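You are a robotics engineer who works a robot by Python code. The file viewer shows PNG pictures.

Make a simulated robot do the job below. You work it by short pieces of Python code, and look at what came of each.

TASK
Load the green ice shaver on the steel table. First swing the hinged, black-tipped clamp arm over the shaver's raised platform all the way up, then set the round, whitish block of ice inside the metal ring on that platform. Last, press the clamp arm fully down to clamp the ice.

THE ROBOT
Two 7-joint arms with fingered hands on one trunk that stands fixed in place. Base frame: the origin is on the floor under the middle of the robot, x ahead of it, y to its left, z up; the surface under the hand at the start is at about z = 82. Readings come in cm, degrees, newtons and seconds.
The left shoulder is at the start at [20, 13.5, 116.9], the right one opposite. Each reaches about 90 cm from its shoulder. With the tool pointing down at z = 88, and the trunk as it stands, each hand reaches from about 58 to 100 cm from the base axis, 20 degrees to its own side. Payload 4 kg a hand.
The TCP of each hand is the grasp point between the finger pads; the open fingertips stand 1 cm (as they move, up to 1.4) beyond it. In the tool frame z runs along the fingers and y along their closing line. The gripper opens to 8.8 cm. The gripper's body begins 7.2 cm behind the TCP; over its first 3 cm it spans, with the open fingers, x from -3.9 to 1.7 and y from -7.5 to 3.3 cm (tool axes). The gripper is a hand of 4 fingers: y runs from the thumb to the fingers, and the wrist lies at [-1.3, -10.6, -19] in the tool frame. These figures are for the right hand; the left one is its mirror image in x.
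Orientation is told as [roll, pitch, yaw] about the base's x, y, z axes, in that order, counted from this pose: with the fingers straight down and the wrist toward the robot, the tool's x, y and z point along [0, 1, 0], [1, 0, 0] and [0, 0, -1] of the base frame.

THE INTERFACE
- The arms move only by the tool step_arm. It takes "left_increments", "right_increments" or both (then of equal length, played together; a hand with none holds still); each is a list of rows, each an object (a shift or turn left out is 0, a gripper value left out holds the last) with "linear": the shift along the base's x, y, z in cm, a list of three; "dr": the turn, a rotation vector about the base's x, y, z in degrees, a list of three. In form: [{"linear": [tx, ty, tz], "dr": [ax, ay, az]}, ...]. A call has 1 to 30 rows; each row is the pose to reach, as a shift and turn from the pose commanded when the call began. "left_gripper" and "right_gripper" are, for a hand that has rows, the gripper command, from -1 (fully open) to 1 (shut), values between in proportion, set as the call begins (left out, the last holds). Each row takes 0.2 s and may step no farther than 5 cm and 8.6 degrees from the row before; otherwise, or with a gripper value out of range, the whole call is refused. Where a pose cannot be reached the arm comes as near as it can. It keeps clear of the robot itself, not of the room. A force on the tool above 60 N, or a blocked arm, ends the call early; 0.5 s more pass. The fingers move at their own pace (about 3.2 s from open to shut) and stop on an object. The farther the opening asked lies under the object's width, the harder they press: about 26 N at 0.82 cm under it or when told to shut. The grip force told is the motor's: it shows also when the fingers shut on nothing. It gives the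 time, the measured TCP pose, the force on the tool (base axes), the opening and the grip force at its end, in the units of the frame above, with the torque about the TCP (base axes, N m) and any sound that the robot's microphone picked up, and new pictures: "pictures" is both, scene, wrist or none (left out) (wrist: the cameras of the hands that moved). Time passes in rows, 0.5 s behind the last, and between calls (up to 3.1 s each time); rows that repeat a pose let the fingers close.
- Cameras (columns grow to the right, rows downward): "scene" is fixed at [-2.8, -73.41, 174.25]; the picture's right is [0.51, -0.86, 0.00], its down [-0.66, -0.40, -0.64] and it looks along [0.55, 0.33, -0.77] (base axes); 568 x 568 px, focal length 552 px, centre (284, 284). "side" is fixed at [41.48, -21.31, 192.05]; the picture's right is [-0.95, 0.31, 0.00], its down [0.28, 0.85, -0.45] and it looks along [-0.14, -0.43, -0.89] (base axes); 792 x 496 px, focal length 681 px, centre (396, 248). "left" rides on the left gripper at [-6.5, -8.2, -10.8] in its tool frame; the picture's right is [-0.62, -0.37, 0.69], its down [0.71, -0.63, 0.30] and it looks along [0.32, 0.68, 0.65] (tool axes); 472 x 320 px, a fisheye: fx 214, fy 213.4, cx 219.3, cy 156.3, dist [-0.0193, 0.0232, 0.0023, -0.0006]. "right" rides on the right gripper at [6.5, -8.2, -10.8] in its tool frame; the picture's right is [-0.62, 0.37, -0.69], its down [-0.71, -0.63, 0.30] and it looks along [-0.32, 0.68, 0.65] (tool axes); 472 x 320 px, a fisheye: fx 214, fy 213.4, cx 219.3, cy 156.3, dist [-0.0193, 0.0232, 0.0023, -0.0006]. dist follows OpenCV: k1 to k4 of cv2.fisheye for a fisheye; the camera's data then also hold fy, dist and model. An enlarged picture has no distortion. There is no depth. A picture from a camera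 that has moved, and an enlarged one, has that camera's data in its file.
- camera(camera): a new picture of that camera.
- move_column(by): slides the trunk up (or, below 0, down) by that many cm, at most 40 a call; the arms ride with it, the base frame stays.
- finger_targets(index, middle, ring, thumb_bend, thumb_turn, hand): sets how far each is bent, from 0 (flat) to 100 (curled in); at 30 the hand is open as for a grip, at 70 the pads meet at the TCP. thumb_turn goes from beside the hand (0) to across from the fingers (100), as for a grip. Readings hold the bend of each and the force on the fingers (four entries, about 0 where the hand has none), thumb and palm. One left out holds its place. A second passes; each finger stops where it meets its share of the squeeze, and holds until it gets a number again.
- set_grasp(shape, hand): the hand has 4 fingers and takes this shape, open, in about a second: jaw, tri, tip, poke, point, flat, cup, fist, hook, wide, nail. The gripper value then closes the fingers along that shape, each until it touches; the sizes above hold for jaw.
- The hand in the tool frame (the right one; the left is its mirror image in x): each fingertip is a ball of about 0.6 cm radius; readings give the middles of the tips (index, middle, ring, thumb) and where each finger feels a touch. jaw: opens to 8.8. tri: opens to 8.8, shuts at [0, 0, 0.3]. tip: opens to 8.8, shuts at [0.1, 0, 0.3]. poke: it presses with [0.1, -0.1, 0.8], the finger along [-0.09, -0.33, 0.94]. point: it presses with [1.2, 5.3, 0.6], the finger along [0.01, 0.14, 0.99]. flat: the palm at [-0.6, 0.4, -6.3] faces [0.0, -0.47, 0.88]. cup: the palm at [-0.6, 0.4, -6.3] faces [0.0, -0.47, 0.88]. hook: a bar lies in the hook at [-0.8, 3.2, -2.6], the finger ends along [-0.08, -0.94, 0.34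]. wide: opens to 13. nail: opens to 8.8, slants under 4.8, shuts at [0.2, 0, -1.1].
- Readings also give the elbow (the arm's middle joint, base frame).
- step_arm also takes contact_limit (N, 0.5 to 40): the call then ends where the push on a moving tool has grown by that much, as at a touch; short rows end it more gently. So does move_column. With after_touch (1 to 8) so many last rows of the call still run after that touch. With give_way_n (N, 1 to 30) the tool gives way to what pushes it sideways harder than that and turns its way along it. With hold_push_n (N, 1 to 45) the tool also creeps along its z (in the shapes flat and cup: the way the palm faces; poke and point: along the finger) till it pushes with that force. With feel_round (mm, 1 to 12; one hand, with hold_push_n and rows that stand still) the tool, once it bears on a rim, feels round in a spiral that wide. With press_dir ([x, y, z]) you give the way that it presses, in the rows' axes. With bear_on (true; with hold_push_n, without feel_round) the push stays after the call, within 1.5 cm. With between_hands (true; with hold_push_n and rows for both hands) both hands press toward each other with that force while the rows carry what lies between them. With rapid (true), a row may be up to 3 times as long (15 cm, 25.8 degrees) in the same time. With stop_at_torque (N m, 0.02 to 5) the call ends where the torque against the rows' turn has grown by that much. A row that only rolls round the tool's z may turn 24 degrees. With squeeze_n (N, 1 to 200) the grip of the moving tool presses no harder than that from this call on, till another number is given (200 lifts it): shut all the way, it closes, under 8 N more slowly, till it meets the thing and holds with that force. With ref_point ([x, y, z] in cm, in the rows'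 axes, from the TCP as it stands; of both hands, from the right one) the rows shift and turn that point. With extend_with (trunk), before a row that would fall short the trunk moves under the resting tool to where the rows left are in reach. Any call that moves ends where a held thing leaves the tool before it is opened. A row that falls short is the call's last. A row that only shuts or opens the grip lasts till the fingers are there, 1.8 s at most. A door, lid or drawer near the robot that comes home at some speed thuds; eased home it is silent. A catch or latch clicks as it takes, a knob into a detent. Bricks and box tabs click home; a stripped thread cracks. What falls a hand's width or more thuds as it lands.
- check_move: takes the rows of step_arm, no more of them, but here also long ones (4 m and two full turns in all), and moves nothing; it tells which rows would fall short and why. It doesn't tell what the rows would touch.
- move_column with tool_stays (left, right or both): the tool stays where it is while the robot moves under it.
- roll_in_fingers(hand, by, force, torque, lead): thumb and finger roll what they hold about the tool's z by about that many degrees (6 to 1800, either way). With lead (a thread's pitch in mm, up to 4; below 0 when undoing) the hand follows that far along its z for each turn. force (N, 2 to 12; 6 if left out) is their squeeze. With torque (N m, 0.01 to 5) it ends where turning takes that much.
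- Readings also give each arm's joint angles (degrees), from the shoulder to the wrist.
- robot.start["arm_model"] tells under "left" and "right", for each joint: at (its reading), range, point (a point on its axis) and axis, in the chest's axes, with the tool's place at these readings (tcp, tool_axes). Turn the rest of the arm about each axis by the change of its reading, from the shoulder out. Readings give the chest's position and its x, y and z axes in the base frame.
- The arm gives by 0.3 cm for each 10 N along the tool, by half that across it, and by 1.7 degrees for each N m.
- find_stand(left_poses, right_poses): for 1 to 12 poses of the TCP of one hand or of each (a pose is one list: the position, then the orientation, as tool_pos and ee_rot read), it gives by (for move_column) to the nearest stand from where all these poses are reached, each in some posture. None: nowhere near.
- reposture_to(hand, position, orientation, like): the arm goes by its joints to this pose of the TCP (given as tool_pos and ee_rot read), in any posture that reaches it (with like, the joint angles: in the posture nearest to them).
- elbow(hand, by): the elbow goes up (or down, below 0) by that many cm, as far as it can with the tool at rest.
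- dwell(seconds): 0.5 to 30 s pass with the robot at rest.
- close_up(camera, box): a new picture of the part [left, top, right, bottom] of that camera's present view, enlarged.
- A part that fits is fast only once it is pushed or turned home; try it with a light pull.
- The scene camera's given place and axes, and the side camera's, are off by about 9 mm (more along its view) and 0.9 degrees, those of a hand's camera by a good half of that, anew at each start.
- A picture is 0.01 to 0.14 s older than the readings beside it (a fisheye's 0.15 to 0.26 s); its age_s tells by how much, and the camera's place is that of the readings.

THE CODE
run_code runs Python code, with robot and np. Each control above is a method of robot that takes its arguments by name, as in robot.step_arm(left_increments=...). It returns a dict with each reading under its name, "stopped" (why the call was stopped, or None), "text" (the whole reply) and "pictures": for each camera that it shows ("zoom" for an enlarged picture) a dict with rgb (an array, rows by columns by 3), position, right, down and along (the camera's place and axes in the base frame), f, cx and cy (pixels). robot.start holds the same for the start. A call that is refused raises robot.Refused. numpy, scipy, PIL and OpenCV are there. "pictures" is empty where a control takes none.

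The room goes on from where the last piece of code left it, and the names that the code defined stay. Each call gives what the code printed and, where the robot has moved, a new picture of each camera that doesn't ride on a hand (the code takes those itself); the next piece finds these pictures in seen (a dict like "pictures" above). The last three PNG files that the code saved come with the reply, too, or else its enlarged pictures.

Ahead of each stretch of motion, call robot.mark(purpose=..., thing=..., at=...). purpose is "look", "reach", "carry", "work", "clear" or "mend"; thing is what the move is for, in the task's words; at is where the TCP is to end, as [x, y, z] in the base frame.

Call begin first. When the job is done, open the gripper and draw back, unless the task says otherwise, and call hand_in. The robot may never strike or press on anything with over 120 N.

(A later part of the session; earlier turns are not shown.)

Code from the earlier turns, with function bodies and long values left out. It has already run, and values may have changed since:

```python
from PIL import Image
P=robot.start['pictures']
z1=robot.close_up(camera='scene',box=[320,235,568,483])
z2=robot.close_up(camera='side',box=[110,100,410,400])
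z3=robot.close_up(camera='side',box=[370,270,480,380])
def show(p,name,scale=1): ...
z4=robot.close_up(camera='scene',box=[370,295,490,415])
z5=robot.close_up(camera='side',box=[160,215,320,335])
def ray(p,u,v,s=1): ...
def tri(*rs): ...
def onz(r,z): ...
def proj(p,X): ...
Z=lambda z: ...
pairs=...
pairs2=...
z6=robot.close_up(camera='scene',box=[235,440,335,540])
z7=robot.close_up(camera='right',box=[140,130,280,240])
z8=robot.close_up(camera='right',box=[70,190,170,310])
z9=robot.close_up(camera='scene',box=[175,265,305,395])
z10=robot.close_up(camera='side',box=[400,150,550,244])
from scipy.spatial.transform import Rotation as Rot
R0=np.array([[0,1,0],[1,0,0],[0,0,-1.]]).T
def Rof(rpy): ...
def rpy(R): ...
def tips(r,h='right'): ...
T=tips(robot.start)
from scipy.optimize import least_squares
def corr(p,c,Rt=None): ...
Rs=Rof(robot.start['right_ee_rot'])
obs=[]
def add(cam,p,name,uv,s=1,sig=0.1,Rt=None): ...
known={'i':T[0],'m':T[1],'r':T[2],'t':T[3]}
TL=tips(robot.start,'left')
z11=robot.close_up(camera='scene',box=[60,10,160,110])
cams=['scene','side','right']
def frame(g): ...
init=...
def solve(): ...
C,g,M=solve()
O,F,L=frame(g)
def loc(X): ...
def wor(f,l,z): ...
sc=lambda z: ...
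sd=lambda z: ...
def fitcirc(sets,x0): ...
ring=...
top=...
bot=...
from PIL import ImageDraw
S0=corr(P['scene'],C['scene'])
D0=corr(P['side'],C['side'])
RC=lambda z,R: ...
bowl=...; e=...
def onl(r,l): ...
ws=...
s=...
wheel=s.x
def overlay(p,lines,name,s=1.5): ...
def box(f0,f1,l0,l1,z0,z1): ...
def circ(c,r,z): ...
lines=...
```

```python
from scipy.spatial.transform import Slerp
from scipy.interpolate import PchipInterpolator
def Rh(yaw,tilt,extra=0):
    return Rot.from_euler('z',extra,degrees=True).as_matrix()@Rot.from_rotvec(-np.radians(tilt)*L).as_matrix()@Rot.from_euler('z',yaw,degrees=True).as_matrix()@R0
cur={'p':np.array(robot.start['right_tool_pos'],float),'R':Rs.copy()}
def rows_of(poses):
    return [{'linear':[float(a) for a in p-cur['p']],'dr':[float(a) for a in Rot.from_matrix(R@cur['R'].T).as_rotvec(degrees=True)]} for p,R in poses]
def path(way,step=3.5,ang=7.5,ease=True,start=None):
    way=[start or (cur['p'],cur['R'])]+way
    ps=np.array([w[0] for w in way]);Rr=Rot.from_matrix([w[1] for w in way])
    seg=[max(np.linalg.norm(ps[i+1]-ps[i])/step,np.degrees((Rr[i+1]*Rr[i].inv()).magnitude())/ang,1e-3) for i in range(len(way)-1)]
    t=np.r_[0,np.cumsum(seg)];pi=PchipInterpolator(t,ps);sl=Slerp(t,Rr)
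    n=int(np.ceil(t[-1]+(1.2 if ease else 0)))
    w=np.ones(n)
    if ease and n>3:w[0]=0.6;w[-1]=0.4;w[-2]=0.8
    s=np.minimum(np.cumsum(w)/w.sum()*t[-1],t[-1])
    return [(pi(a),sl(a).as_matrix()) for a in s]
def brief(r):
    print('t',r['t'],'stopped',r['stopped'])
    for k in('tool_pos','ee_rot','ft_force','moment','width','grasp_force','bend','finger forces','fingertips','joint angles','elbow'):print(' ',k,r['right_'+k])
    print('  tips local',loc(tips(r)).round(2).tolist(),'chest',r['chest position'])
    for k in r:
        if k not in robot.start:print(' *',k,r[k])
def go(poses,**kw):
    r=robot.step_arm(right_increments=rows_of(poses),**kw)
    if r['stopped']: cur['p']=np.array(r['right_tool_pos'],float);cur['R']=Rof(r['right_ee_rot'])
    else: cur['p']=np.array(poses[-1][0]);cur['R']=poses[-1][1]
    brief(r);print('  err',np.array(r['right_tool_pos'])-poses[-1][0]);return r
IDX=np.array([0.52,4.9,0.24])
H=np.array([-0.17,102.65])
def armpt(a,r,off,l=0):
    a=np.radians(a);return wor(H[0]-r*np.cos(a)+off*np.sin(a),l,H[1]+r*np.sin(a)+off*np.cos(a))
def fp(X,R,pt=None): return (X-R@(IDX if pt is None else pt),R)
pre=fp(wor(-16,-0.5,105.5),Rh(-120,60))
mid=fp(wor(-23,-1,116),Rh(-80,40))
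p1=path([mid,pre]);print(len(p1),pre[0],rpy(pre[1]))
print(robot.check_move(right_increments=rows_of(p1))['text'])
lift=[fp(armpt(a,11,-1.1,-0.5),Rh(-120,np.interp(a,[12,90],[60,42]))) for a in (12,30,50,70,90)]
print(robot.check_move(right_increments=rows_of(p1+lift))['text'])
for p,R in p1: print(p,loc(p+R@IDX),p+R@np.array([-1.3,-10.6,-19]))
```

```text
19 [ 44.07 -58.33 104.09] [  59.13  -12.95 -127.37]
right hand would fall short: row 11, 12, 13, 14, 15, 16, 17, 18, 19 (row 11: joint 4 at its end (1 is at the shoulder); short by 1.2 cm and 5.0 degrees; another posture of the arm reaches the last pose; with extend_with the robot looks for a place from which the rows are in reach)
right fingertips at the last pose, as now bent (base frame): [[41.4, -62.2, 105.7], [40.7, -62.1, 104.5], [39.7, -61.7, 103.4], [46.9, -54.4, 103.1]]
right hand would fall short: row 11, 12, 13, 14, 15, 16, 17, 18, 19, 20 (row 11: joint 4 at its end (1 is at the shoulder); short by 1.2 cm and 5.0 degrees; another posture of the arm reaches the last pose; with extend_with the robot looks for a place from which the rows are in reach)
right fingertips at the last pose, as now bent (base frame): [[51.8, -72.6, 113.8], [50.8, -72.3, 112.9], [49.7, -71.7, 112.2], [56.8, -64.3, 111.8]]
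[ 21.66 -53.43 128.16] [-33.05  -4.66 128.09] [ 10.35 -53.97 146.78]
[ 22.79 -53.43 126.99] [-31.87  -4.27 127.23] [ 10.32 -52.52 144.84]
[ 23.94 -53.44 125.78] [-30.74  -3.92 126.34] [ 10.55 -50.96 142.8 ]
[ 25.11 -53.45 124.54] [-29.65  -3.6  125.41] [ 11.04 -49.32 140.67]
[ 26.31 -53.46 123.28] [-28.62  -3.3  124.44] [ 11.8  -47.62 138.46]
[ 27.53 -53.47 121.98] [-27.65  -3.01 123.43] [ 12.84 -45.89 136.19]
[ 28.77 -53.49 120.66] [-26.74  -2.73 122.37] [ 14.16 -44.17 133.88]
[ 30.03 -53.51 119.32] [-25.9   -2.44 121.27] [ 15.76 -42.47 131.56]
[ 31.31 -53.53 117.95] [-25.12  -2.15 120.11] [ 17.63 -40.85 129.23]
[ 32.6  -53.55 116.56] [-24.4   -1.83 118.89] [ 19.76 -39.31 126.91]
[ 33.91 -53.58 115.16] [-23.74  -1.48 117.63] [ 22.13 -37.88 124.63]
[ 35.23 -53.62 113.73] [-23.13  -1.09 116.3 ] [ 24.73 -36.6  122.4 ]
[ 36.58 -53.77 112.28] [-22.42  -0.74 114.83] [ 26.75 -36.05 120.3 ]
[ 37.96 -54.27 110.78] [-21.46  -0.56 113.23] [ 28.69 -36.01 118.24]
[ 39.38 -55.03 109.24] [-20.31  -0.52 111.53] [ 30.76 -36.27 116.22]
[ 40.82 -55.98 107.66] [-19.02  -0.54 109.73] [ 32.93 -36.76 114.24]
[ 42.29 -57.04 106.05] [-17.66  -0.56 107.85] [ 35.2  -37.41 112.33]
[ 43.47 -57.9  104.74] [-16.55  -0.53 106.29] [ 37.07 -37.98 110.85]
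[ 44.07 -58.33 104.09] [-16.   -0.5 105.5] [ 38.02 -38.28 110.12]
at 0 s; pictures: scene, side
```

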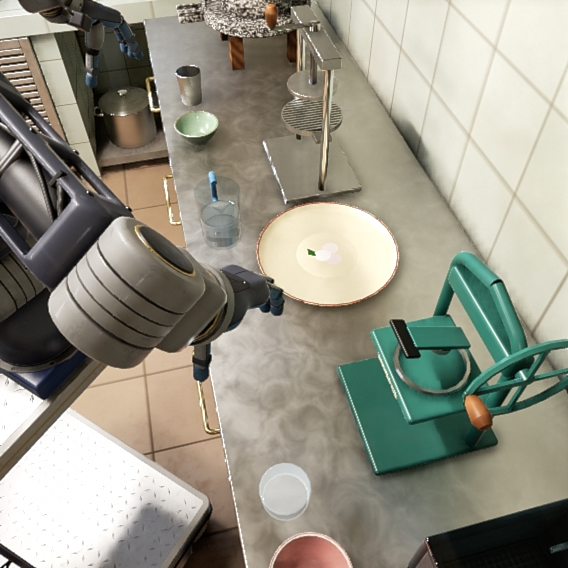

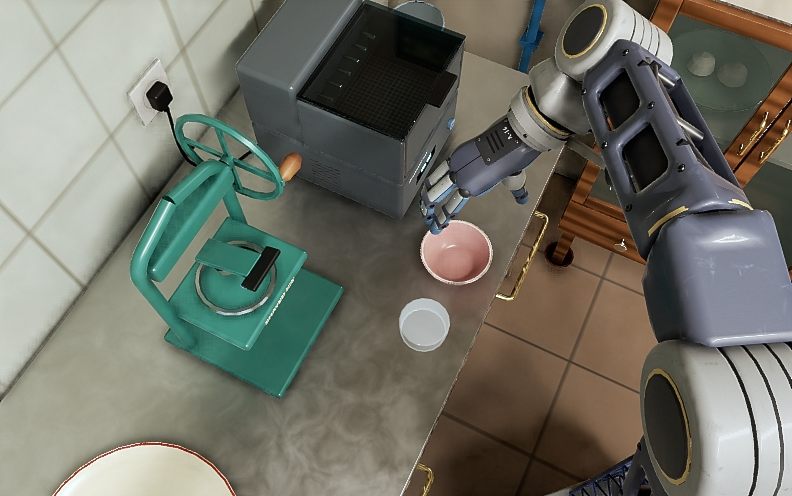

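```python
AM=robot.start['arm_model']['right'];q0=np.array(AM['at']);rng=np.array(AM['range']);PT=np.array(AM['point']);AX=np.array(AM['axis']);AX/=np.linalg.norm(AX,axis=1)[:,None]
CH=np.array(robot.start['chest position'])
def fk(q,dz=0):
    R=np.eye(3);t=np.zeros(3);pts=[];axs=[]
    for i in range(7):
        pts.append(R@PT[i]+t);axs.append(R@AX[i])
        Ri=Rot.from_rotvec(AX[i]*np.radians(q[i]-q0[i])).as_matrix()
        t=t+R@(PT[i]-Ri@PT[i]);R=R@Ri
    c=CH+[0,0,dz]
    return R@np.array(AM['tcp'])+t+c,R@np.array(AM['tool_axes']).T,np.array(pts)+c,np.array(axs)
def ik(p,R,q,dz=0):
    q=q.copy()
    for it in range(40):
        pp,RR,pts,axs=fk(q,dz)
        e=np.r_[(p-pp)/30,Rot.from_matrix(R@RR.T).as_rotvec()]
        if np.linalg.norm(e)<1e-3:break
        J=np.vstack([np.cross(axs,pp-pts).T/30,axs.T])
        dq=J.T@np.linalg.solve(J@J.T+1e-3*np.eye(6),e)
        q=np.clip(q+np.degrees(dq),rng[:,0]+2,rng[:,1]-2)
    return q,np.linalg.norm(e)
def track(poses,q=None,dz=0):
    q=q0.copy() if q is None else np.array(q,float);w=0
    for p,R in poses:q,e=ik(p,R,q,dz);w=max(w,e)
    return q,w
for name,X,pt,opts in [('tip',wor(-16,-.5,105.5),IDX,[(-120,60),(-120,45),(-120,35),(-135,45),(-100,45),(-90,40),(-45,30),(0,45),(30,50)]),('place',wor(-4.44,0,100),np.zeros(3),[(-135,30),(-115,20),(-105,10),(45,40)]),('ice',np.array([23.55,-58.13,85.5]),np.zeros(3),[(-60,0),(-60,20)])]:
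    for yaw,tilt in opts:
        ps=path([fp(X,Rh(yaw,tilt),pt)])
        q,w=track(ps);print(name,yaw,tilt,q.round(),round(w,3),'elbow',fk(q)[2][3].round(),'wr',fk(q)[2][5].round())
        print('    ',robot.check_move(right_increments=rows_of(ps))['text'].split('\n')[0][:200])
```

```text
tip -120 60 [-11. 116. -89. 138. 162.  54.   8.] 0.377 elbow [ 52. -11. 101.] wr [ 38. -38. 110.]
     right hand would fall short: row 15, 16, 17, 18, 19 (row 15: joint 4, 5 at its end (1 is at the shoulder); short by 1.6 cm and 6.0 degrees; another posture of the arm reaches the last pose; with exten
tip -120 45 [ -5.  72. -75. 136. 162.  38. -43.] 0.046 elbow [ 55. -14. 127.] wr [ 39. -40. 115.]
     right hand would fall short: row 15, 16, 17, 18 (row 15: the arm would meet the other arm; short by 1.6 cm and 6.0 degrees; another posture of the arm reaches the last pose; with extend_with the robot
tip -120 35 [ -1.  55. -69. 132. 162.  24. -64.] 0.014 elbow [ 50. -17. 137.] wr [ 41. -41. 118.]
     right hand would fall short: row 15, 16, 17, 18 (row 15: the arm would meet the other arm; short by 1.0 cm and 4.0 degrees; another posture of the arm reaches the last pose; with extend_with the robot
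tip -135 45 [ -2.  56. -69. 131. 162.  20. -44.] 0.019 elbow [ 51. -16. 136.] wr [ 42. -41. 118.]
     right hand would fall short: row 16, 17, 18, 19, 20 (row 16: the arm would meet the other arm; short by 0.5 cm and 2.0 degrees; another posture of the arm reaches the last pose; with extend_with the r
tip -100 45 [ -5. 111. -89. 140. 162.  66. -25.] 0.218 elbow [ 54. -14. 104.] wr [ 35. -39. 112.]
     right hand would fall short: row 14, 15, 16 (row 14: joint 5 at its end (1 is at the shoulder); short by 0.7 cm and 2.0 degrees; another posture of the arm reaches the last pose; with extend_with the 
tip -90 40 [  2.  86. -78. 141. 162.  69. -65.] 0.212 elbow [ 56. -18. 119.] wr [ 33. -40. 112.]
     right hand would fall short: row 14, 15 (row 14: joint 5 at its end (1 is at the shoulder); short by 1.5 cm and 4.0 degrees; another posture of the arm reaches the last pose; with extend_with the robo
tip -45 30 [  82.   34.   -1.  133.  137.   58. -170.] 0.001 elbow [ 23. -37. 145.] wr [ 24. -47. 114.]
     every row is in reach
tip 0 45 [  48.   66.  -61.  114.  127.  113. -170.] 0.214 elbow [ 40. -41. 130.] wr [ 18. -57. 112.]
     every row is in reach
tip 30 50 [ 122.   60.   56.  104.   38.   35. -170.] 0.26 elbow [  6. -42. 133.] wr [ 25. -61. 116.]
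     right hand would fall short: row 10, 11 (row 10: joint 1, 7 at its end (1 is at the shoulder); short by 2.5 cm and 5.0 degrees; another posture of the arm reaches the last pose; with extend_with the r
place -135 30 [ 26.  56. -43.  95. 162.  -9. -62.] 0.001 elbow [ 47. -29. 135.] wr [ 50. -55. 116.]
     every row is in reach
place -115 20 [ 27.  55. -42.  96. 162.  -4. -85.] 0.001 elbow [ 47. -30. 135.] wr [ 49. -56. 116.]
     every row is in reach
place -105 10 [ 67.  48.  16.  92.  93. -35. -58.] 0.001 elbow [ 32. -40. 139.] wr [ 49. -57. 118.]
     every row is in reach
place 45 40 [  85.   57.   17.   76.   51.   51. -170.] 0.001 elbow [ 24. -46. 134.] wr [ 35. -70. 115.]
     every row is in reach
ice -60 0 [  89.   52.   -7.  125.  140.   38. -170.] 0.001 elbow [ 20. -44. 136.] wr [ 17. -50. 104.]
     every row is in reach
ice -60 20 [  90.   61.  -13.  127.  137.   70. -170.] 0.001 elbow [ 19. -47. 131.] wr [ 13. -45. 100.]
     every row is in reach
at 0 s; pictures: scene, side
```

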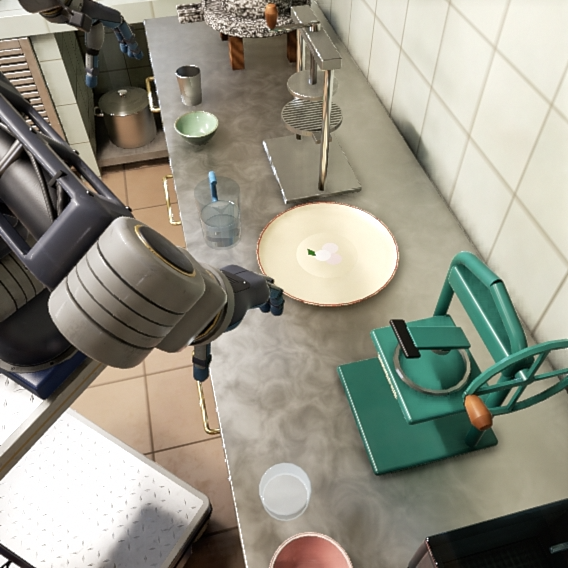

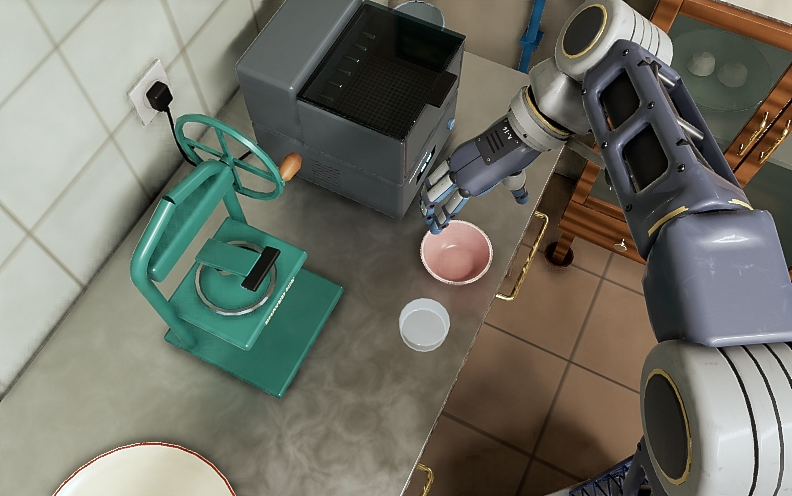

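```python
def ikopt(p,R,qs,dz=0,qref=None):
    mid=rng.mean(1);half=(rng[:,1]-rng[:,0])/2
    def res(q):
        pp,RR,pts,axs=fk(q,dz)
        return np.r_[(p-pp)*3,100*Rot.from_matrix(R@RR.T).as_rotvec(),((q-mid)/half)**3,(q[2]-(0 if qref is None else qref))/60]
    s=least_squares(res,np.clip(qs,rng[:,0]+1,rng[:,1]-1),bounds=(rng[:,0],rng[:,1]));return s.x,np.linalg.norm(s.fun[:6])
qB=np.array([60,45,0,120,0,-50,40.])
for name,X,pt,opts in [('tip',wor(-16,-.5,105.5),IDX,[(-120,60),(-120,50),(-135,50),(-100,45)]),('up',armpt(80,11,-1.1),IDX,[(-120,45)]),('place',wor(-4.44,0,100),np.zeros(3),[(-135,30),(-115,20),(-105,10)]),('preplace',wor(-14,0,103),np.zeros(3),[(-115,20)]),('ice',np.array([23.55,-58.13,85.5]),np.zeros(3),[(-115,20,50),(-115,20,30),(-115,20,70),(-105,10,40)])]:
    for o in opts:
        q,w=ikopt(*fp(X,Rh(*o),pt),qB);print(name,o,q.round(),round(w,3),'elbow',fk(q)[2][3].round(),'wr',fk(q)[2][5].round())
```

```text
tip (-120, 60) [ 51.  40.  -4. 138.  28. -72.  62.] 0.015 elbow [ 36. -34. 142.] wr [ 38. -38. 110.]
tip (-120, 50) [ 52.  35.  -2. 137.  33. -59.  50.] 0.014 elbow [ 34. -32. 145.] wr [ 39. -39. 113.]
tip (-135, 50) [ 50.  31.  -1. 133.  47. -47.  50.] 0.01 elbow [ 34. -30. 146.] wr [ 41. -40. 116.]
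tip (-100, 45) [ 57.  37.  -3. 140.  17. -68.  39.] 0.017 elbow [ 33. -34. 144.] wr [ 35. -39. 112.]
up (-120, 45) [ 50.  32.  -1. 109.  61. -36.  12.] 0.001 elbow [ 34. -31. 145.] wr [ 49. -48. 123.]
place (-135, 30) [ 55.  47.   1.  95.  93. -33. -14.] 0.002 elbow [ 37. -37. 139.] wr [ 50. -55. 116.]
place (-115, 20) [ 55.  46.  -0.  96.  87. -28. -31.] 0.002 elbow [ 36. -37. 139.] wr [ 49. -56. 116.]
place (-105, 10) [ 58.  47.   3.  92. 101. -27. -60.] 0.004 elbow [ 35. -38. 139.] wr [ 49. -57. 118.]
preplace (-115, 20) [ 57.  33.  -1. 117.  69. -28. -13.] 0.002 elbow [ 32. -33. 145.] wr [ 42. -49. 119.]
ice (-115, 20, 50) [ 91.  58. -14. 121. -58. -56.  36.] 0.004 elbow [ 19. -46. 133.] wr [ 12. -50. 102.]
ice (-115, 20, 30) [ 87.  57. -12. 129. -33. -57.  33.] 0.007 elbow [ 21. -46. 133.] wr [ 15. -46. 102.]
ice (-115, 20, 70) [ 92.  60. -15. 111. -82. -58.  41.] 0.003 elbow [ 18. -46. 132.] wr [ 10. -54. 102.]
ice (-105, 10, 40) [ 87.  55. -12. 125. -47. -49.  24.] 0.005 elbow [ 21. -45. 135.] wr [ 15. -49. 103.]
at 0 s; pictures: none, as the robot has not moved
```

```python
for X,o in [(wor(-19,-.5,113),(-120,50)),(wor(-20,-.5,120),(-120,45))]:
    tgt=fp(X,Rh(*o));qT,w=ikopt(*tgt,qB);print(tgt[0],rpy(tgt[1]),qT.round(),w)
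    for s in np.linspace(0,1,11):
        p,R,pts,_=fk(q0+(qT-q0)*s);print(round(s,1),p.round(1),'idx',loc(p+R@IDX).round(1),'thumb',loc(p+R@[0,-5,0]).round(1),'cam',loc(p+R@[6.5,-8.2,-10.8]).round(1),'elb',pts[3].round())
print('ice maker corner',loc(tri(ray(S0,428,539),ray(D0,405,140))[0]))
```

```text
[ 41.79 -56.04 111.8 ] [  49.02  -11.44 -125.23] [ 53.  18.  -1. 143.  36. -51.  42.] 0.020646644460915374
0.0 [ 20.8 -53.3 129. ] idx [-34.   -5.  128.8] thumb [-40.6 -12.4 129. ] cam [-47.5 -10.  139.8] elb [ 18. -24. 152.]
0.1 [ 23.6 -55.4 125.2] idx [-29.7  -5.4 124.7] thumb [-38.  -10.8 125.5] cam [-43.1  -7.  136.9] elb [ 19. -24. 152.]
0.2 [ 26.4 -56.9 121.6] idx [-26.1  -5.7 121. ] thumb [-35.4  -8.7 122.2] cam [-38.8  -4.  133.8] elb [ 20. -25. 151.]
0.3 [ 29.1 -58.1 118.3] idx [-23.   -5.8 117.6] thumb [-32.8  -6.3 118.9] cam [-34.6  -1.  130.7] elb [ 21. -25. 151.]
0.4 [ 31.6 -58.9 115.4] idx [-20.7  -5.8 114.7] thumb [-30.3  -3.8 116. ] cam [-30.8   1.6 127.8] elb [ 22. -26. 151.]
0.5 [ 33.9 -59.3 112.9] idx [-19.   -5.7 112.4] thumb [-27.9  -1.4 113.3] cam [-27.7   3.9 125.2] elb [ 23. -26. 151.]
0.6 [ 35.9 -59.5 111.1] idx [-18.   -5.3 110.9] thumb [-25.8   0.8 111.2] cam [-25.3   6.  123.1] elb [ 24. -26. 151.]
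0.7 [ 37.7 -59.3 110. ] idx [-17.5  -4.7 110.3] thumb [-23.9   2.9 109.7] cam [-23.9   7.9 121.7] elb [ 25. -26. 151.]
0.8 [ 39.2 -58.7 109.8] idx [-17.6  -3.7 110.4] thumb [-22.4   4.8 109.1] cam [-23.5   9.7 121.1] elb [ 26. -26. 150.]
0.9 [ 40.6 -57.7 110.4] idx [-18.1  -2.3 111.4] thumb [-21.5   6.8 109.4] cam [-24.2  11.7 121.2] elb [ 28. -26. 150.]
1.0 [ 41.8 -56.  111.8] idx [-19.   -0.5 113. ] thumb [-21.1   8.9 110.8] cam [-25.9  13.7 121.9] elb [ 29. -26. 150.]
[ 41.01 -55.27 118.92] [  44.01  -10.55 -124.27] [ 53.   4.  -1. 139.  55. -34.  16.] 0.016068064685329248
0.0 [ 20.8 -53.3 129. ] idx [-34.   -5.  128.8] thumb [-40.6 -12.4 129. ] cam [-47.5 -10.  139.8] elb [ 18. -24. 152.]
0.1 [ 24.2 -55.1 126.8] idx [-29.6  -4.6 126.5] thumb [-37.7 -10.3 126.9] cam [-43.5  -6.7 138. ] elb [ 19. -23. 152.]
0.2 [ 27.6 -56.4 124.9] idx [-25.6  -4.1 124.6] thumb [-34.8  -7.8 124.9] cam [-39.6  -3.3 136.2] elb [ 20. -23. 152.]
0.3 [ 30.8 -57.4 123.1] idx [-22.3  -3.5 122.9] thumb [-32.1  -5.1 123.1] cam [-35.9  -0.  134.5] elb [ 21. -23. 152.]
0.4 [ 33.8 -58.  121.5] idx [-19.7  -3.  121.5] thumb [-29.6  -2.3 121.4] cam [-32.4   3.  133. ] elb [ 21. -22. 152.]
0.5 [ 36.3 -58.2 120.2] idx [-17.8  -2.5 120.3] thumb [-27.3   0.4 119.9] cam [-29.4   5.6 131.7] elb [ 22. -22. 152.]
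0.6 [ 38.4 -58.2 119.1] idx [-16.8  -2.  119.4] thumb [-25.4   2.8 118.7] cam [-27.1   7.9 130.6] elb [ 22. -21. 152.]
0.7 [ 39.9 -57.9 118.4] idx [-16.5  -1.7 118.9] thumb [-23.8   5.  117.8] cam [-25.5   9.7 129.8] elb [ 23. -20. 152.]
0.8 [ 40.8 -57.4 118.1] idx [-17.   -1.3 118.8] thumb [-22.8   6.6 117.4] cam [-24.8  11.3 129.4] elb [ 23. -20. 153.]
0.9 [ 41.2 -56.5 118.2] idx [-18.2  -0.9 119.2] thumb [-22.2   8.  117.4] cam [-25.   12.5 129.3] elb [ 23. -19. 153.]
1.0 [ 41.  -55.3 118.9] idx [-20.   -0.5 120. ] thumb [-22.3   8.9 118. ] cam [-26.1  13.7 129.5] elb [ 24. -19. 153.]
ice maker corner [-19.33 -27.34 107.85]
at 0 s; pictures: none, as the robot has not moved
```

```python
tgt=fp(wor(-19,-.5,110),Rh(-122,50));qT,w=ikopt(*tgt,qB);print(qT,w)
under=fp(wor(-11.2,-.5,103.4),Rh(-122,56))
robot.mark(purpose='reach',thing='black-tipped clamp arm',at=[float(a) for a in under[0]])
r=robot.reposture_to(hand='right',position=[float(a) for a in tgt[0]],orientation=[float(a) for a in rpy(tgt[1])],like=[float(a) for a in qT])
brief(r);print(tgt[0],rpy(tgt[1]))
cur['p'],cur['R']=tgt
h1=robot.camera(camera='right');show(h1['pictures']['right'],'a.png',2);r1=r
```

```text
[ 52.58  23.65  -1.52 142.52  35.24 -53.85  46.71] 0.020417152188075632
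t 4.6 stopped None
  tool_pos [41.84, -56.09, 108.95]
  ee_rot [49.0, -9.9, -126.7]
  ft_force [0.0, 0.1, -0.2]
  moment [-0.02, -0.07, 0.03]
  width 8.77
  grasp_force 0.0
  bend [30.0, 30.0, 30.0, 30.0, 97.0]
  finger forces [0.1, 0.0, 0.0, 0.1, 0.1, 0.0]
  fingertips [[0.52, 4.88, 0.26], [-0.88, 5.02, 0.23], [-2.29, 4.98, 0.01], [0.02, -5.05, 0.09]]
  joint angles [51.5, 23.3, -3.0, 142.6, 35.1, -53.2, 46.9]
  elbow [30.68, -27.36, 148.64]
  tips local [[-19.03, -0.54, 110.01], [-19.92, -0.99, 109.01], [-20.98, -1.26, 108.1], [-20.89, 9.03, 108.04]] chest [20.1, -0.09, 116.94]
[ 41.9  -56.08 108.92] [  49.27   -9.92 -126.56]
at 5 s; pictures: scene, side, a.png
```

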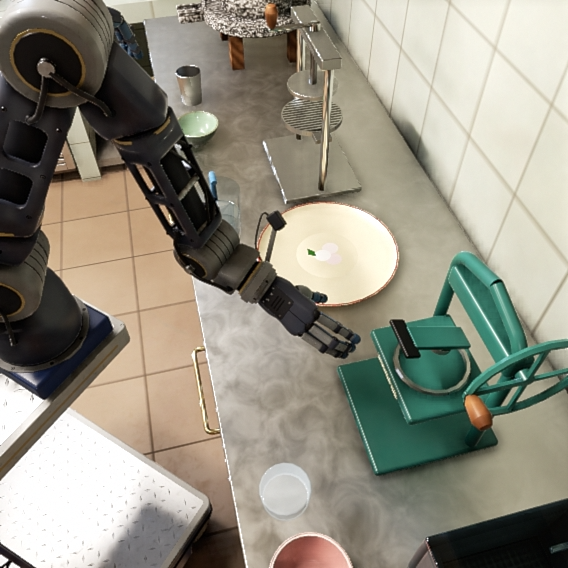

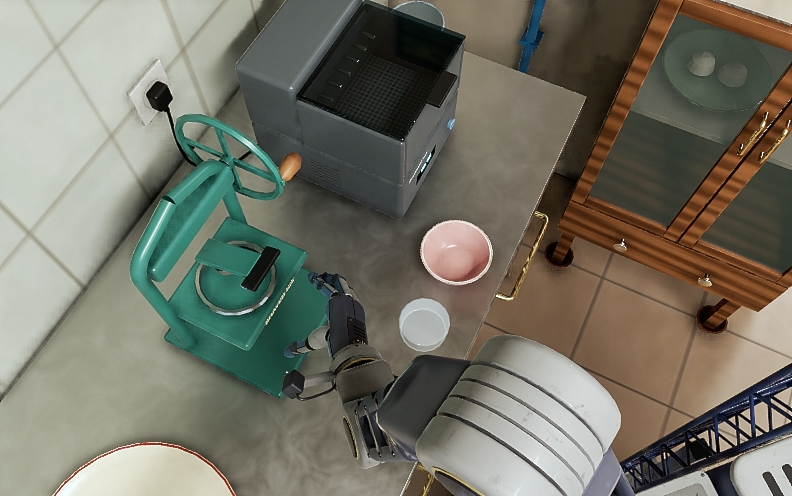

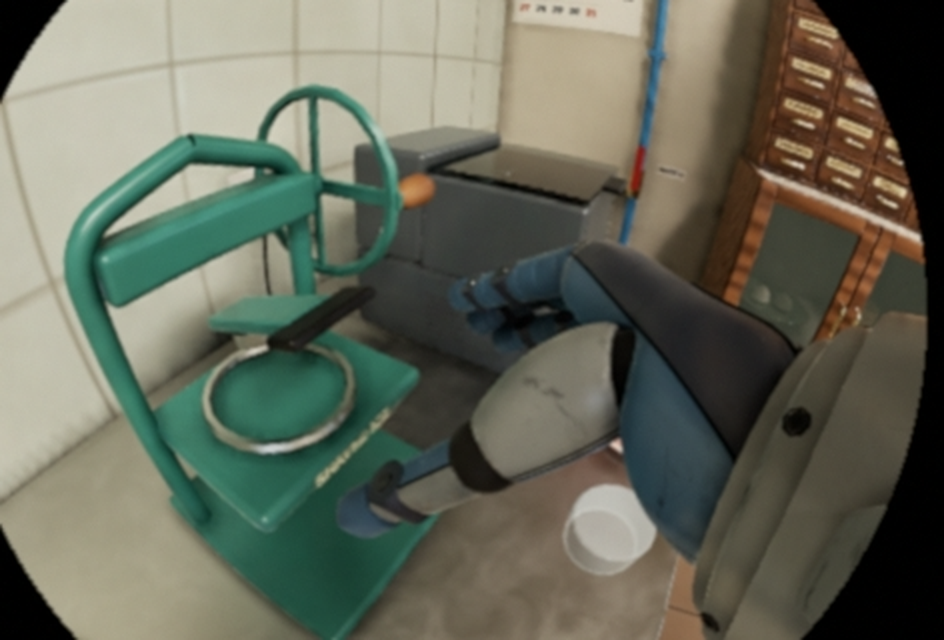

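```python
R1=Rof(r1['right_ee_rot'])
y1=robot.close_up(camera='right',box=[80,120,220,270])
y2=robot.close_up(camera='scene',box=[300,275,425,400])
y3=robot.close_up(camera='side',box=[210,245,390,365])
def armbox(a,r0,r1,o0,o1,w):
    r=[[armpt(a,rr,o,l) for rr,l in((r0,-w),(r1,-w),(r1,w),(r0,w),(r0,-w))] for o in(o0,o1)]
    return r+[[armpt(a,rr,o0,l),armpt(a,rr,o1,l)] for rr in(r0,r1) for l in(-w,w)]
armlines=lambda a:armbox(a,0,10.2,-.5,.55,1.95)+armbox(a,10.0,12.65,-.6,.35,3.45)
lines=box(-11.9,3,-8.8,8.8,95,97)+[circ(ring,5.97,97.55)]+armlines(19)+[[t] for t in tips(r1)]
overlay(RC(y1,R1),lines,'a.png',2);overlay(sc(y2),lines,'b.png');overlay(sd(y3),lines,'c.png')
```

```text
at 5 s; pictures: a.png, b.png, c.png
```

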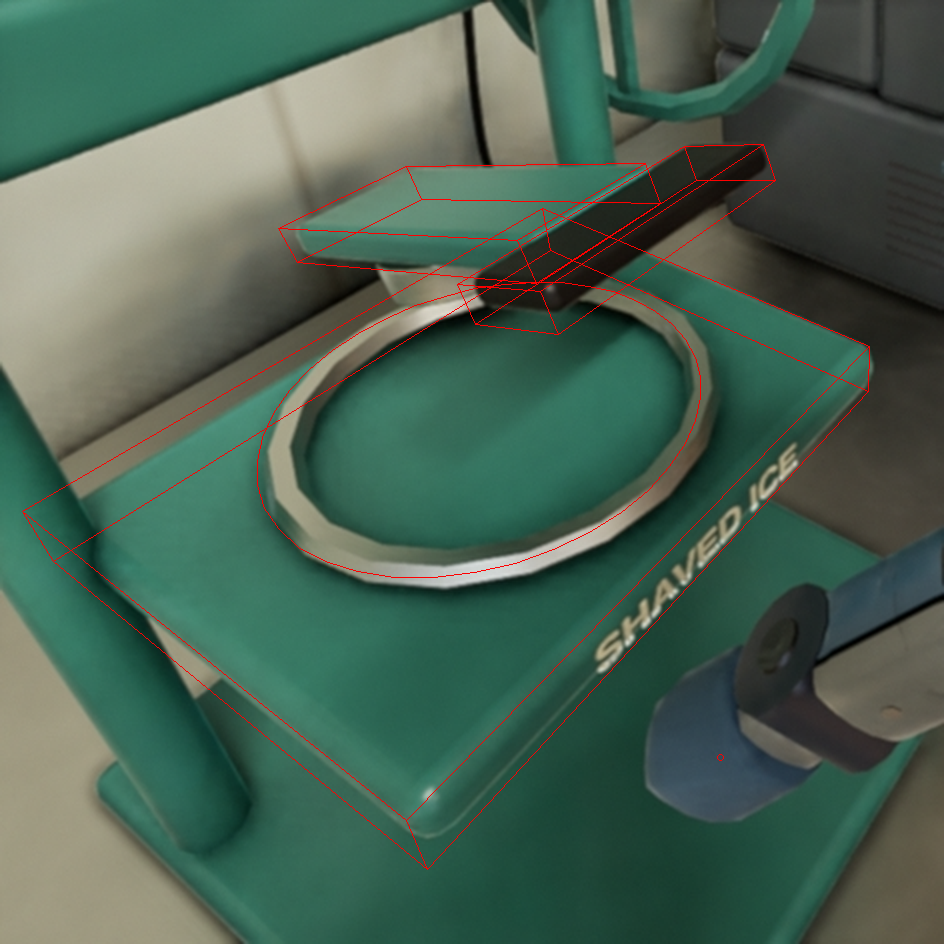

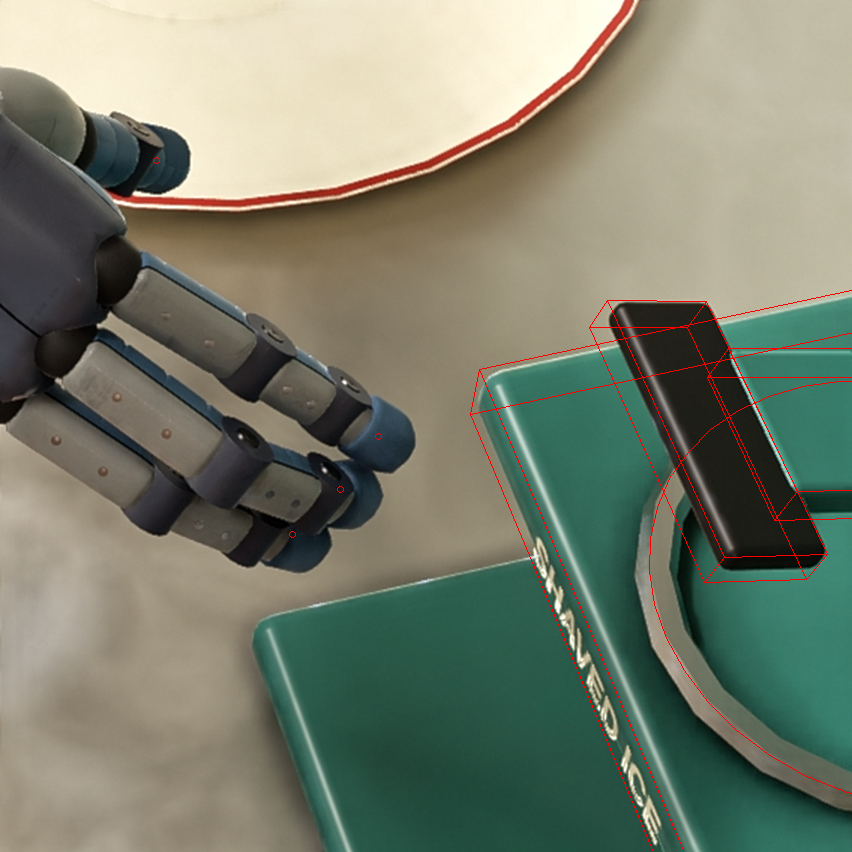

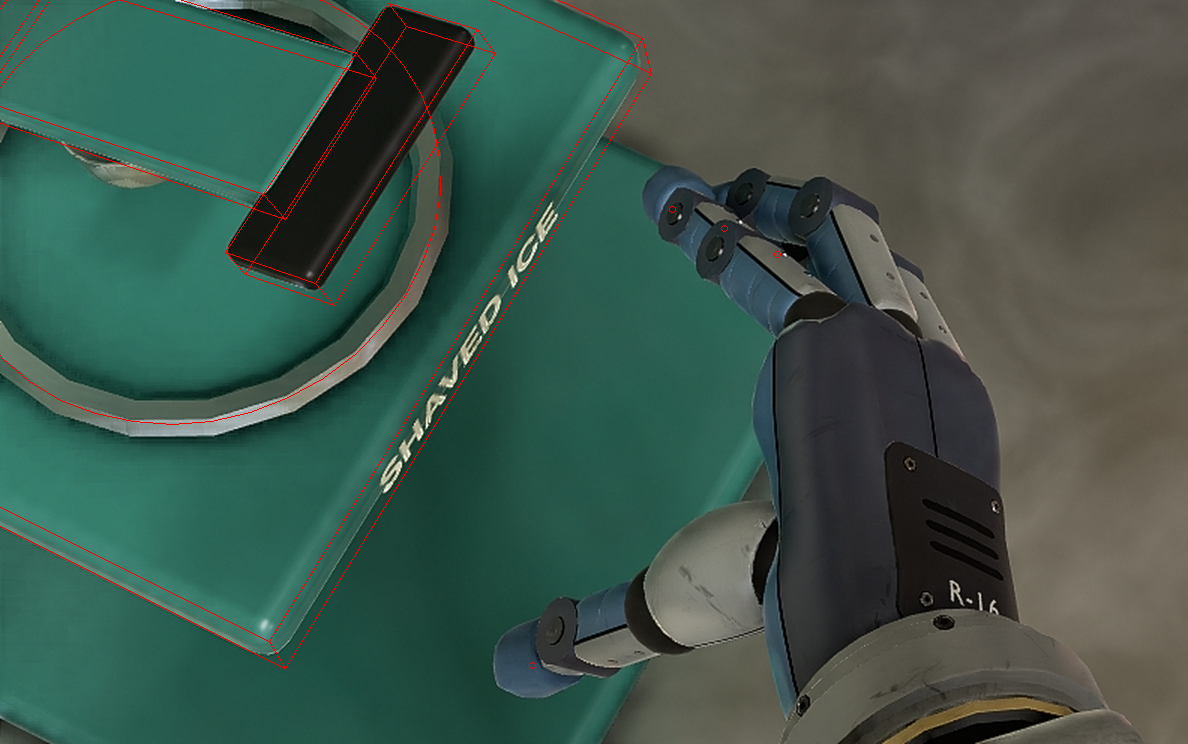

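```python
for k,uv in {'tip front L':(552,288),'tip front R':(763,147),'tip rear L':(475,276),'tip rear R':(688,146),'arm rear L':(297,232),'arm rear R':(412,167),'arm front L':(520,242),'arm front R':(647,165),'plat front L':(430,806),'plat front R':(868,354)}.items():
    add('right',Z(y1),k,uv,2,.12,R1)
T1=tips(r1);known.update({'i1':T1[0],'m1':T1[1],'t1':T1[3]})
for k,uv in {'i1':(381,437),'m1':(348,493),'t1':(155,159)}.items():add('scene',Z(y2),k,uv,1.5,.12)
for k,uv in {'i1':(673,197),'t1':(530,660)}.items():add('side',Z(y3),k,uv,1.5,.12)
add('right',Z(y1),'t1',(718,748),2,.1,R1)
C,g,M=solve();print(C,g);[print(k,v) for k,v in M.items()];O,F,L=frame(g)
ringsets=lambda:[(sc(z4),1.5,[(180,450),(195,520),(245,590),(310,648),(390,685),(470,698),(555,690),(630,660),(685,605),(705,545),(705,475),(675,410)]),(sd(z5),1.5,[(322,410),(338,480),(372,540),(435,585),(502,610),(580,610),(655,588),(725,542),(780,480),(808,405),(810,330),(335,335),(550,168),(620,167),(692,186)]),(RC(y1,R1),2,[(286,470),(315,530),(380,561),(445,568),(520,558),(600,530),(668,478),(702,420),(698,360),(660,318),(300,410),(345,355),(410,320)])]
ring,e=fitcirc(ringsets(),ring);print('ring',ring,e,loc(ring[:3]))
a0=np.degrees(np.arctan2(M['arm front'][2]-M['arm rear'][2],-M['arm front'][0]));print('arm angle',a0)
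H=np.array([-0.4*np.sin(np.radians(a0)),M['arm rear'][2]-0.4*np.cos(np.radians(a0))]);print(H)
Ra=lambda a:Rh(-122,np.interp(a,[10,90],[58,45]))
way=[fp(wor(-15.5,-.3,105),Rh(-122,55)),fp(wor(-11.3,-.3,103.8),Ra(10))]
p2=path(way,step=2.2);print(len(p2))
lift=[fp(armpt(a,11,-1.0,-.3),Ra(a)) for a in np.arange(16,101,4)]
print(robot.check_move(right_increments=rows_of(p2+lift))['text'])
print([loc(p+R@IDX).round(1).tolist() for p,R in p2+lift])
```

```text
rms 0.5726798309937486
{'scene': array([-0.37, -1.16,  0.83,  0.4 ,  0.16,  0.16]), 'side': array([-0.21, -0.63, -0.42,  0.05,  0.29, -0.65]), 'right': array([ 0.04, -0.33,  0.05, -0.04,  0.39, -0.29])} [ 53.1  -73.21 -45.03]
tip front [-11.88   3.34 107.06]
tip rear [ -9.49   3.35 106.35]
arm rear [ -0.     1.85 103.2 ]
arm front [ -9.5    1.9  106.48]
plat front [-11.74   8.54  96.78]
plat rear [ 2.31  7.99 97.6 ]
base front [-16.19  10.59  83.76]
gap [  1.16   0.   116.21]
ring [ 49.95 -70.13  97.47   5.87] 0.26740822282507004 [-4.4  -0.05 97.47]
arm angle 19.02541551820811
[ -0.13 102.82]
7
every row is in reach
right fingertips at the last pose, as now bent (base frame): [[53.4, -74.0, 113.8], [52.5, -73.6, 112.8], [51.4, -73.0, 112.1], [58.7, -65.8, 112.0]]
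[[-18.4, -0.4, 108.8], [-17.5, -0.4, 107.1], [-16.4, -0.3, 105.7], [-15.2, -0.3, 104.8], [-13.6, -0.3, 104.2], [-12.1, -0.3, 103.9], [-11.3, -0.3, 103.8], [-11.0, -0.3, 104.9], [-10.8, -0.3, 105.6], [-10.6, -0.3, 106.4], [-10.3, -0.3, 107.1], [-10.0, -0.3, 107.8], [-9.6, -0.3, 108.5], [-9.2, -0.3, 109.1], [-8.7, -0.3, 109.7], [-8.2, -0.3, 110.3], [-7.7, -0.3, 110.9], [-7.1, -0.3, 111.4], [-6.5, -0.3, 111.9], [-5.9, -0.3, 112.3], [-5.2, -0.3, 112.6], [-4.5, -0.3, 113.0], [-3.8, -0.3, 113.3], [-3.0, -0.3, 113.5], [-2.3, -0.3, 113.7], [-1.5, -0.3, 113.8], [-0.7, -0.3, 113.9], [0.0, -0.3, 113.9], [0.8, -0.3, 113.8]]
at 5 s; pictures: scene, side
```

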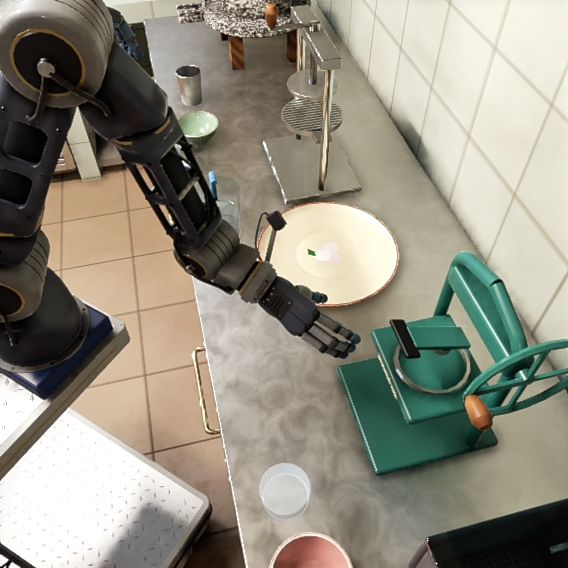

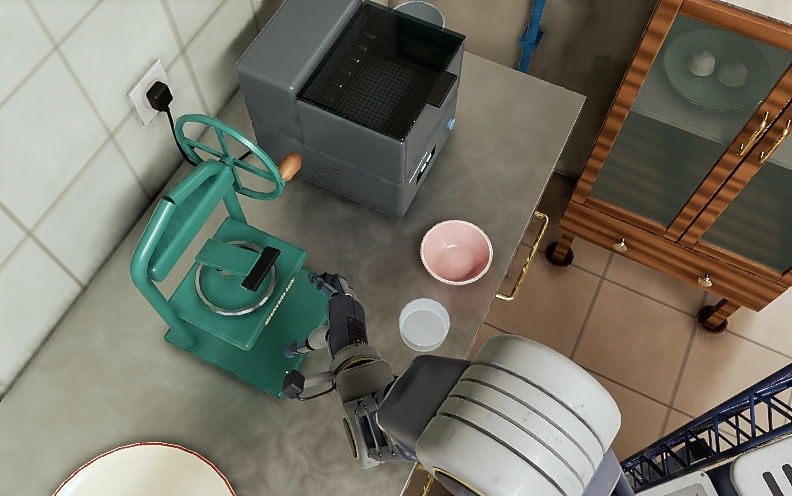

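```python
r=go(p2)
lift=[fp(armpt(a,11,-1.0,-.3),Ra(a)) for a in np.arange(16,65,4)]
robot.mark(purpose='work',thing='black-tipped clamp arm',at=[float(a) for a in fp(armpt(80,11,-1.0,-.3),Ra(80))[0]])
r=go(lift,contact_limit=7)
print(r['text'])
def look(r,lines,hb=[80,60,300,280]):
    a=robot.close_up(camera='scene',box=[345,240,525,420]);b=robot.close_up(camera='side',box=[120,165,360,325]);c=robot.close_up(camera='right',box=hb)
    lines=lines+[[t] for t in tips(r)]
    overlay(sc(a),lines,'a.png');overlay(sd(b),lines,'b.png');overlay(RC(c,Rof(r['right_ee_rot'])),lines,'c.png',2)
    return a,b,c
v2=look(r,armlines(64));r2=r
```

```text
t 6.4 stopped None
  tool_pos [47.39, -61.31, 102.39]
  ee_rot [57.0, -11.1, -128.1]
  ft_force [-0.1, 0.9, 0.2]
  moment [-0.03, 0.0, 0.04]
  width 8.77
  grasp_force 0.1
  bend [30.0, 30.0, 30.0, 30.0, 97.0]
  finger forces [0.0, 0.1, 0.0, 0.0, 0.0, 0.0]
  fingertips [[0.52, 4.88, 0.26], [-0.88, 5.02, 0.23], [-2.29, 4.98, 0.01], [0.02, -5.05, 0.09]]
  joint angles [50.9, 43.1, -1.4, 129.0, 32.7, -64.8, 56.6]
  elbow [36.91, -34.8, 140.92]
  tips local [[-11.39, -0.26, 103.62], [-12.13, -0.72, 102.51], [-13.05, -0.99, 101.46], [-12.97, 9.3, 101.39]] chest [20.12, -0.1, 116.94]
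 * right joints allow a turn about the tool's z of [180.0, -360.0]
  err [-0.06  0.08 -0.17]
t 11.4 stopped stopped in row 13 (right hand): the force on the tool changed by as much as was asked; the commanded pose now lies on the row's line, as far along as the tool got
  tool_pos [50.97, -64.99, 110.97]
  ee_rot [48.5, -9.4, -127.1]
  ft_force [-3.2, 2.3, -2.2]
  moment [0.08, -0.09, -0.23]
  width 8.81
  grasp_force 0.0
  bend [30.0, 30.0, 30.0, 30.0, 97.0]
  finger forces [5.1, 0.0, 0.1, 0.0, 0.1, 0.0]
  fingertips [[0.36, 5.01, 0.17], [-0.88, 5.02, 0.23], [-2.29, 4.98, 0.01], [0.02, -5.05, 0.09]]
  joint angles [46.0, 31.1, -6.2, 117.2, 50.9, -39.0, 30.3]
  elbow [35.19, -29.33, 146.11]
  tips local [[-6.28, -0.51, 111.94], [-7.03, -0.79, 110.99], [-8.1, -1.05, 110.08], [-7.93, 9.24, 110.1]] chest [20.11, -0.09, 116.94]
 * right_touch [[0.71, 5.51, 0.48], None, None, None]
 * right joints allow a turn about the tool's z of [220.0, -300.0]
 * stopped in row 13 (right hand) the force on the tool changed by as much as was asked; the commanded pose now lies on the row's line, as far along as the tool got
  err [-0.2   0.13 -0.24]
t: 11.4
left_tool_pos: [52.16, -10.11, 130.84]
left_ee_rot: [0.1, 0.1, 0.1]
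left_ft_force: [0.2, 0.7, -0.2]
left_moment: [-0.02, 0.01, 0.03]
left_width: 8.76
left_grasp_force: 0.0
left_shape: jaw
left_bend: [30.0, 30.0, 30.0, 30.0, 97.0]
left_finger forces: [0.0, 0.1, 0.0, 0.0, 0.0, 0.0]
left_fingertips: [[-0.55, 4.96, 0.19], [0.89, 5.06, 0.28], [2.36, 5.05, -0.05], [0.0, -4.97, 0.01]]
left_joint angles: [-60.0, -7.7, -12.4, 110.0, -34.5, 55.6, 61.7]
left_elbow: [20.3, 14.9, 153.24]
right_tool_pos: [50.97, -64.99, 110.97]
right_ee_rot: [48.5, -9.4, -127.1]
right_ft_force: [-3.2, 2.3, -2.2]
right_moment: [0.08, -0.09, -0.23]
right_width: 8.81
right_grasp_force: 0.0
right_shape: jaw
right_bend: [30.0, 30.0, 30.0, 30.0, 97.0]
right_finger forces: [5.1, 0.0, 0.1, 0.0, 0.1, 0.0]
right_fingertips: [[0.36, 5.01, 0.17], [-0.88, 5.02, 0.23], [-2.29, 4.98, 0.01], [0.02, -5.05, 0.09]]
right_touch: [[0.71, 5.51, 0.48], -, -, -]
right_joint angles: [46.0, 31.1, -6.2, 117.2, 50.9, -39.0, 30.3]
right_elbow: [35.19, -29.33, 146.11]
right joints allow a turn about the tool's z of: [220.0, -300.0]
trunk travel left (down, up): [-62.5, 14.5]
chest position: [20.11, -0.09, 116.94]
chest axes: [[1.0, 0.0, -0.0011], [0.0, 1.0, 0.0004], [0.0011, -0.0004, 1.0]]
stopped in row 13 (right hand): the force on the tool changed by as much as was asked; the commanded pose now lies on the row's line, as far along as the tool got
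at 11 s; pictures: scene, side, a.png, b.png, c.png
```

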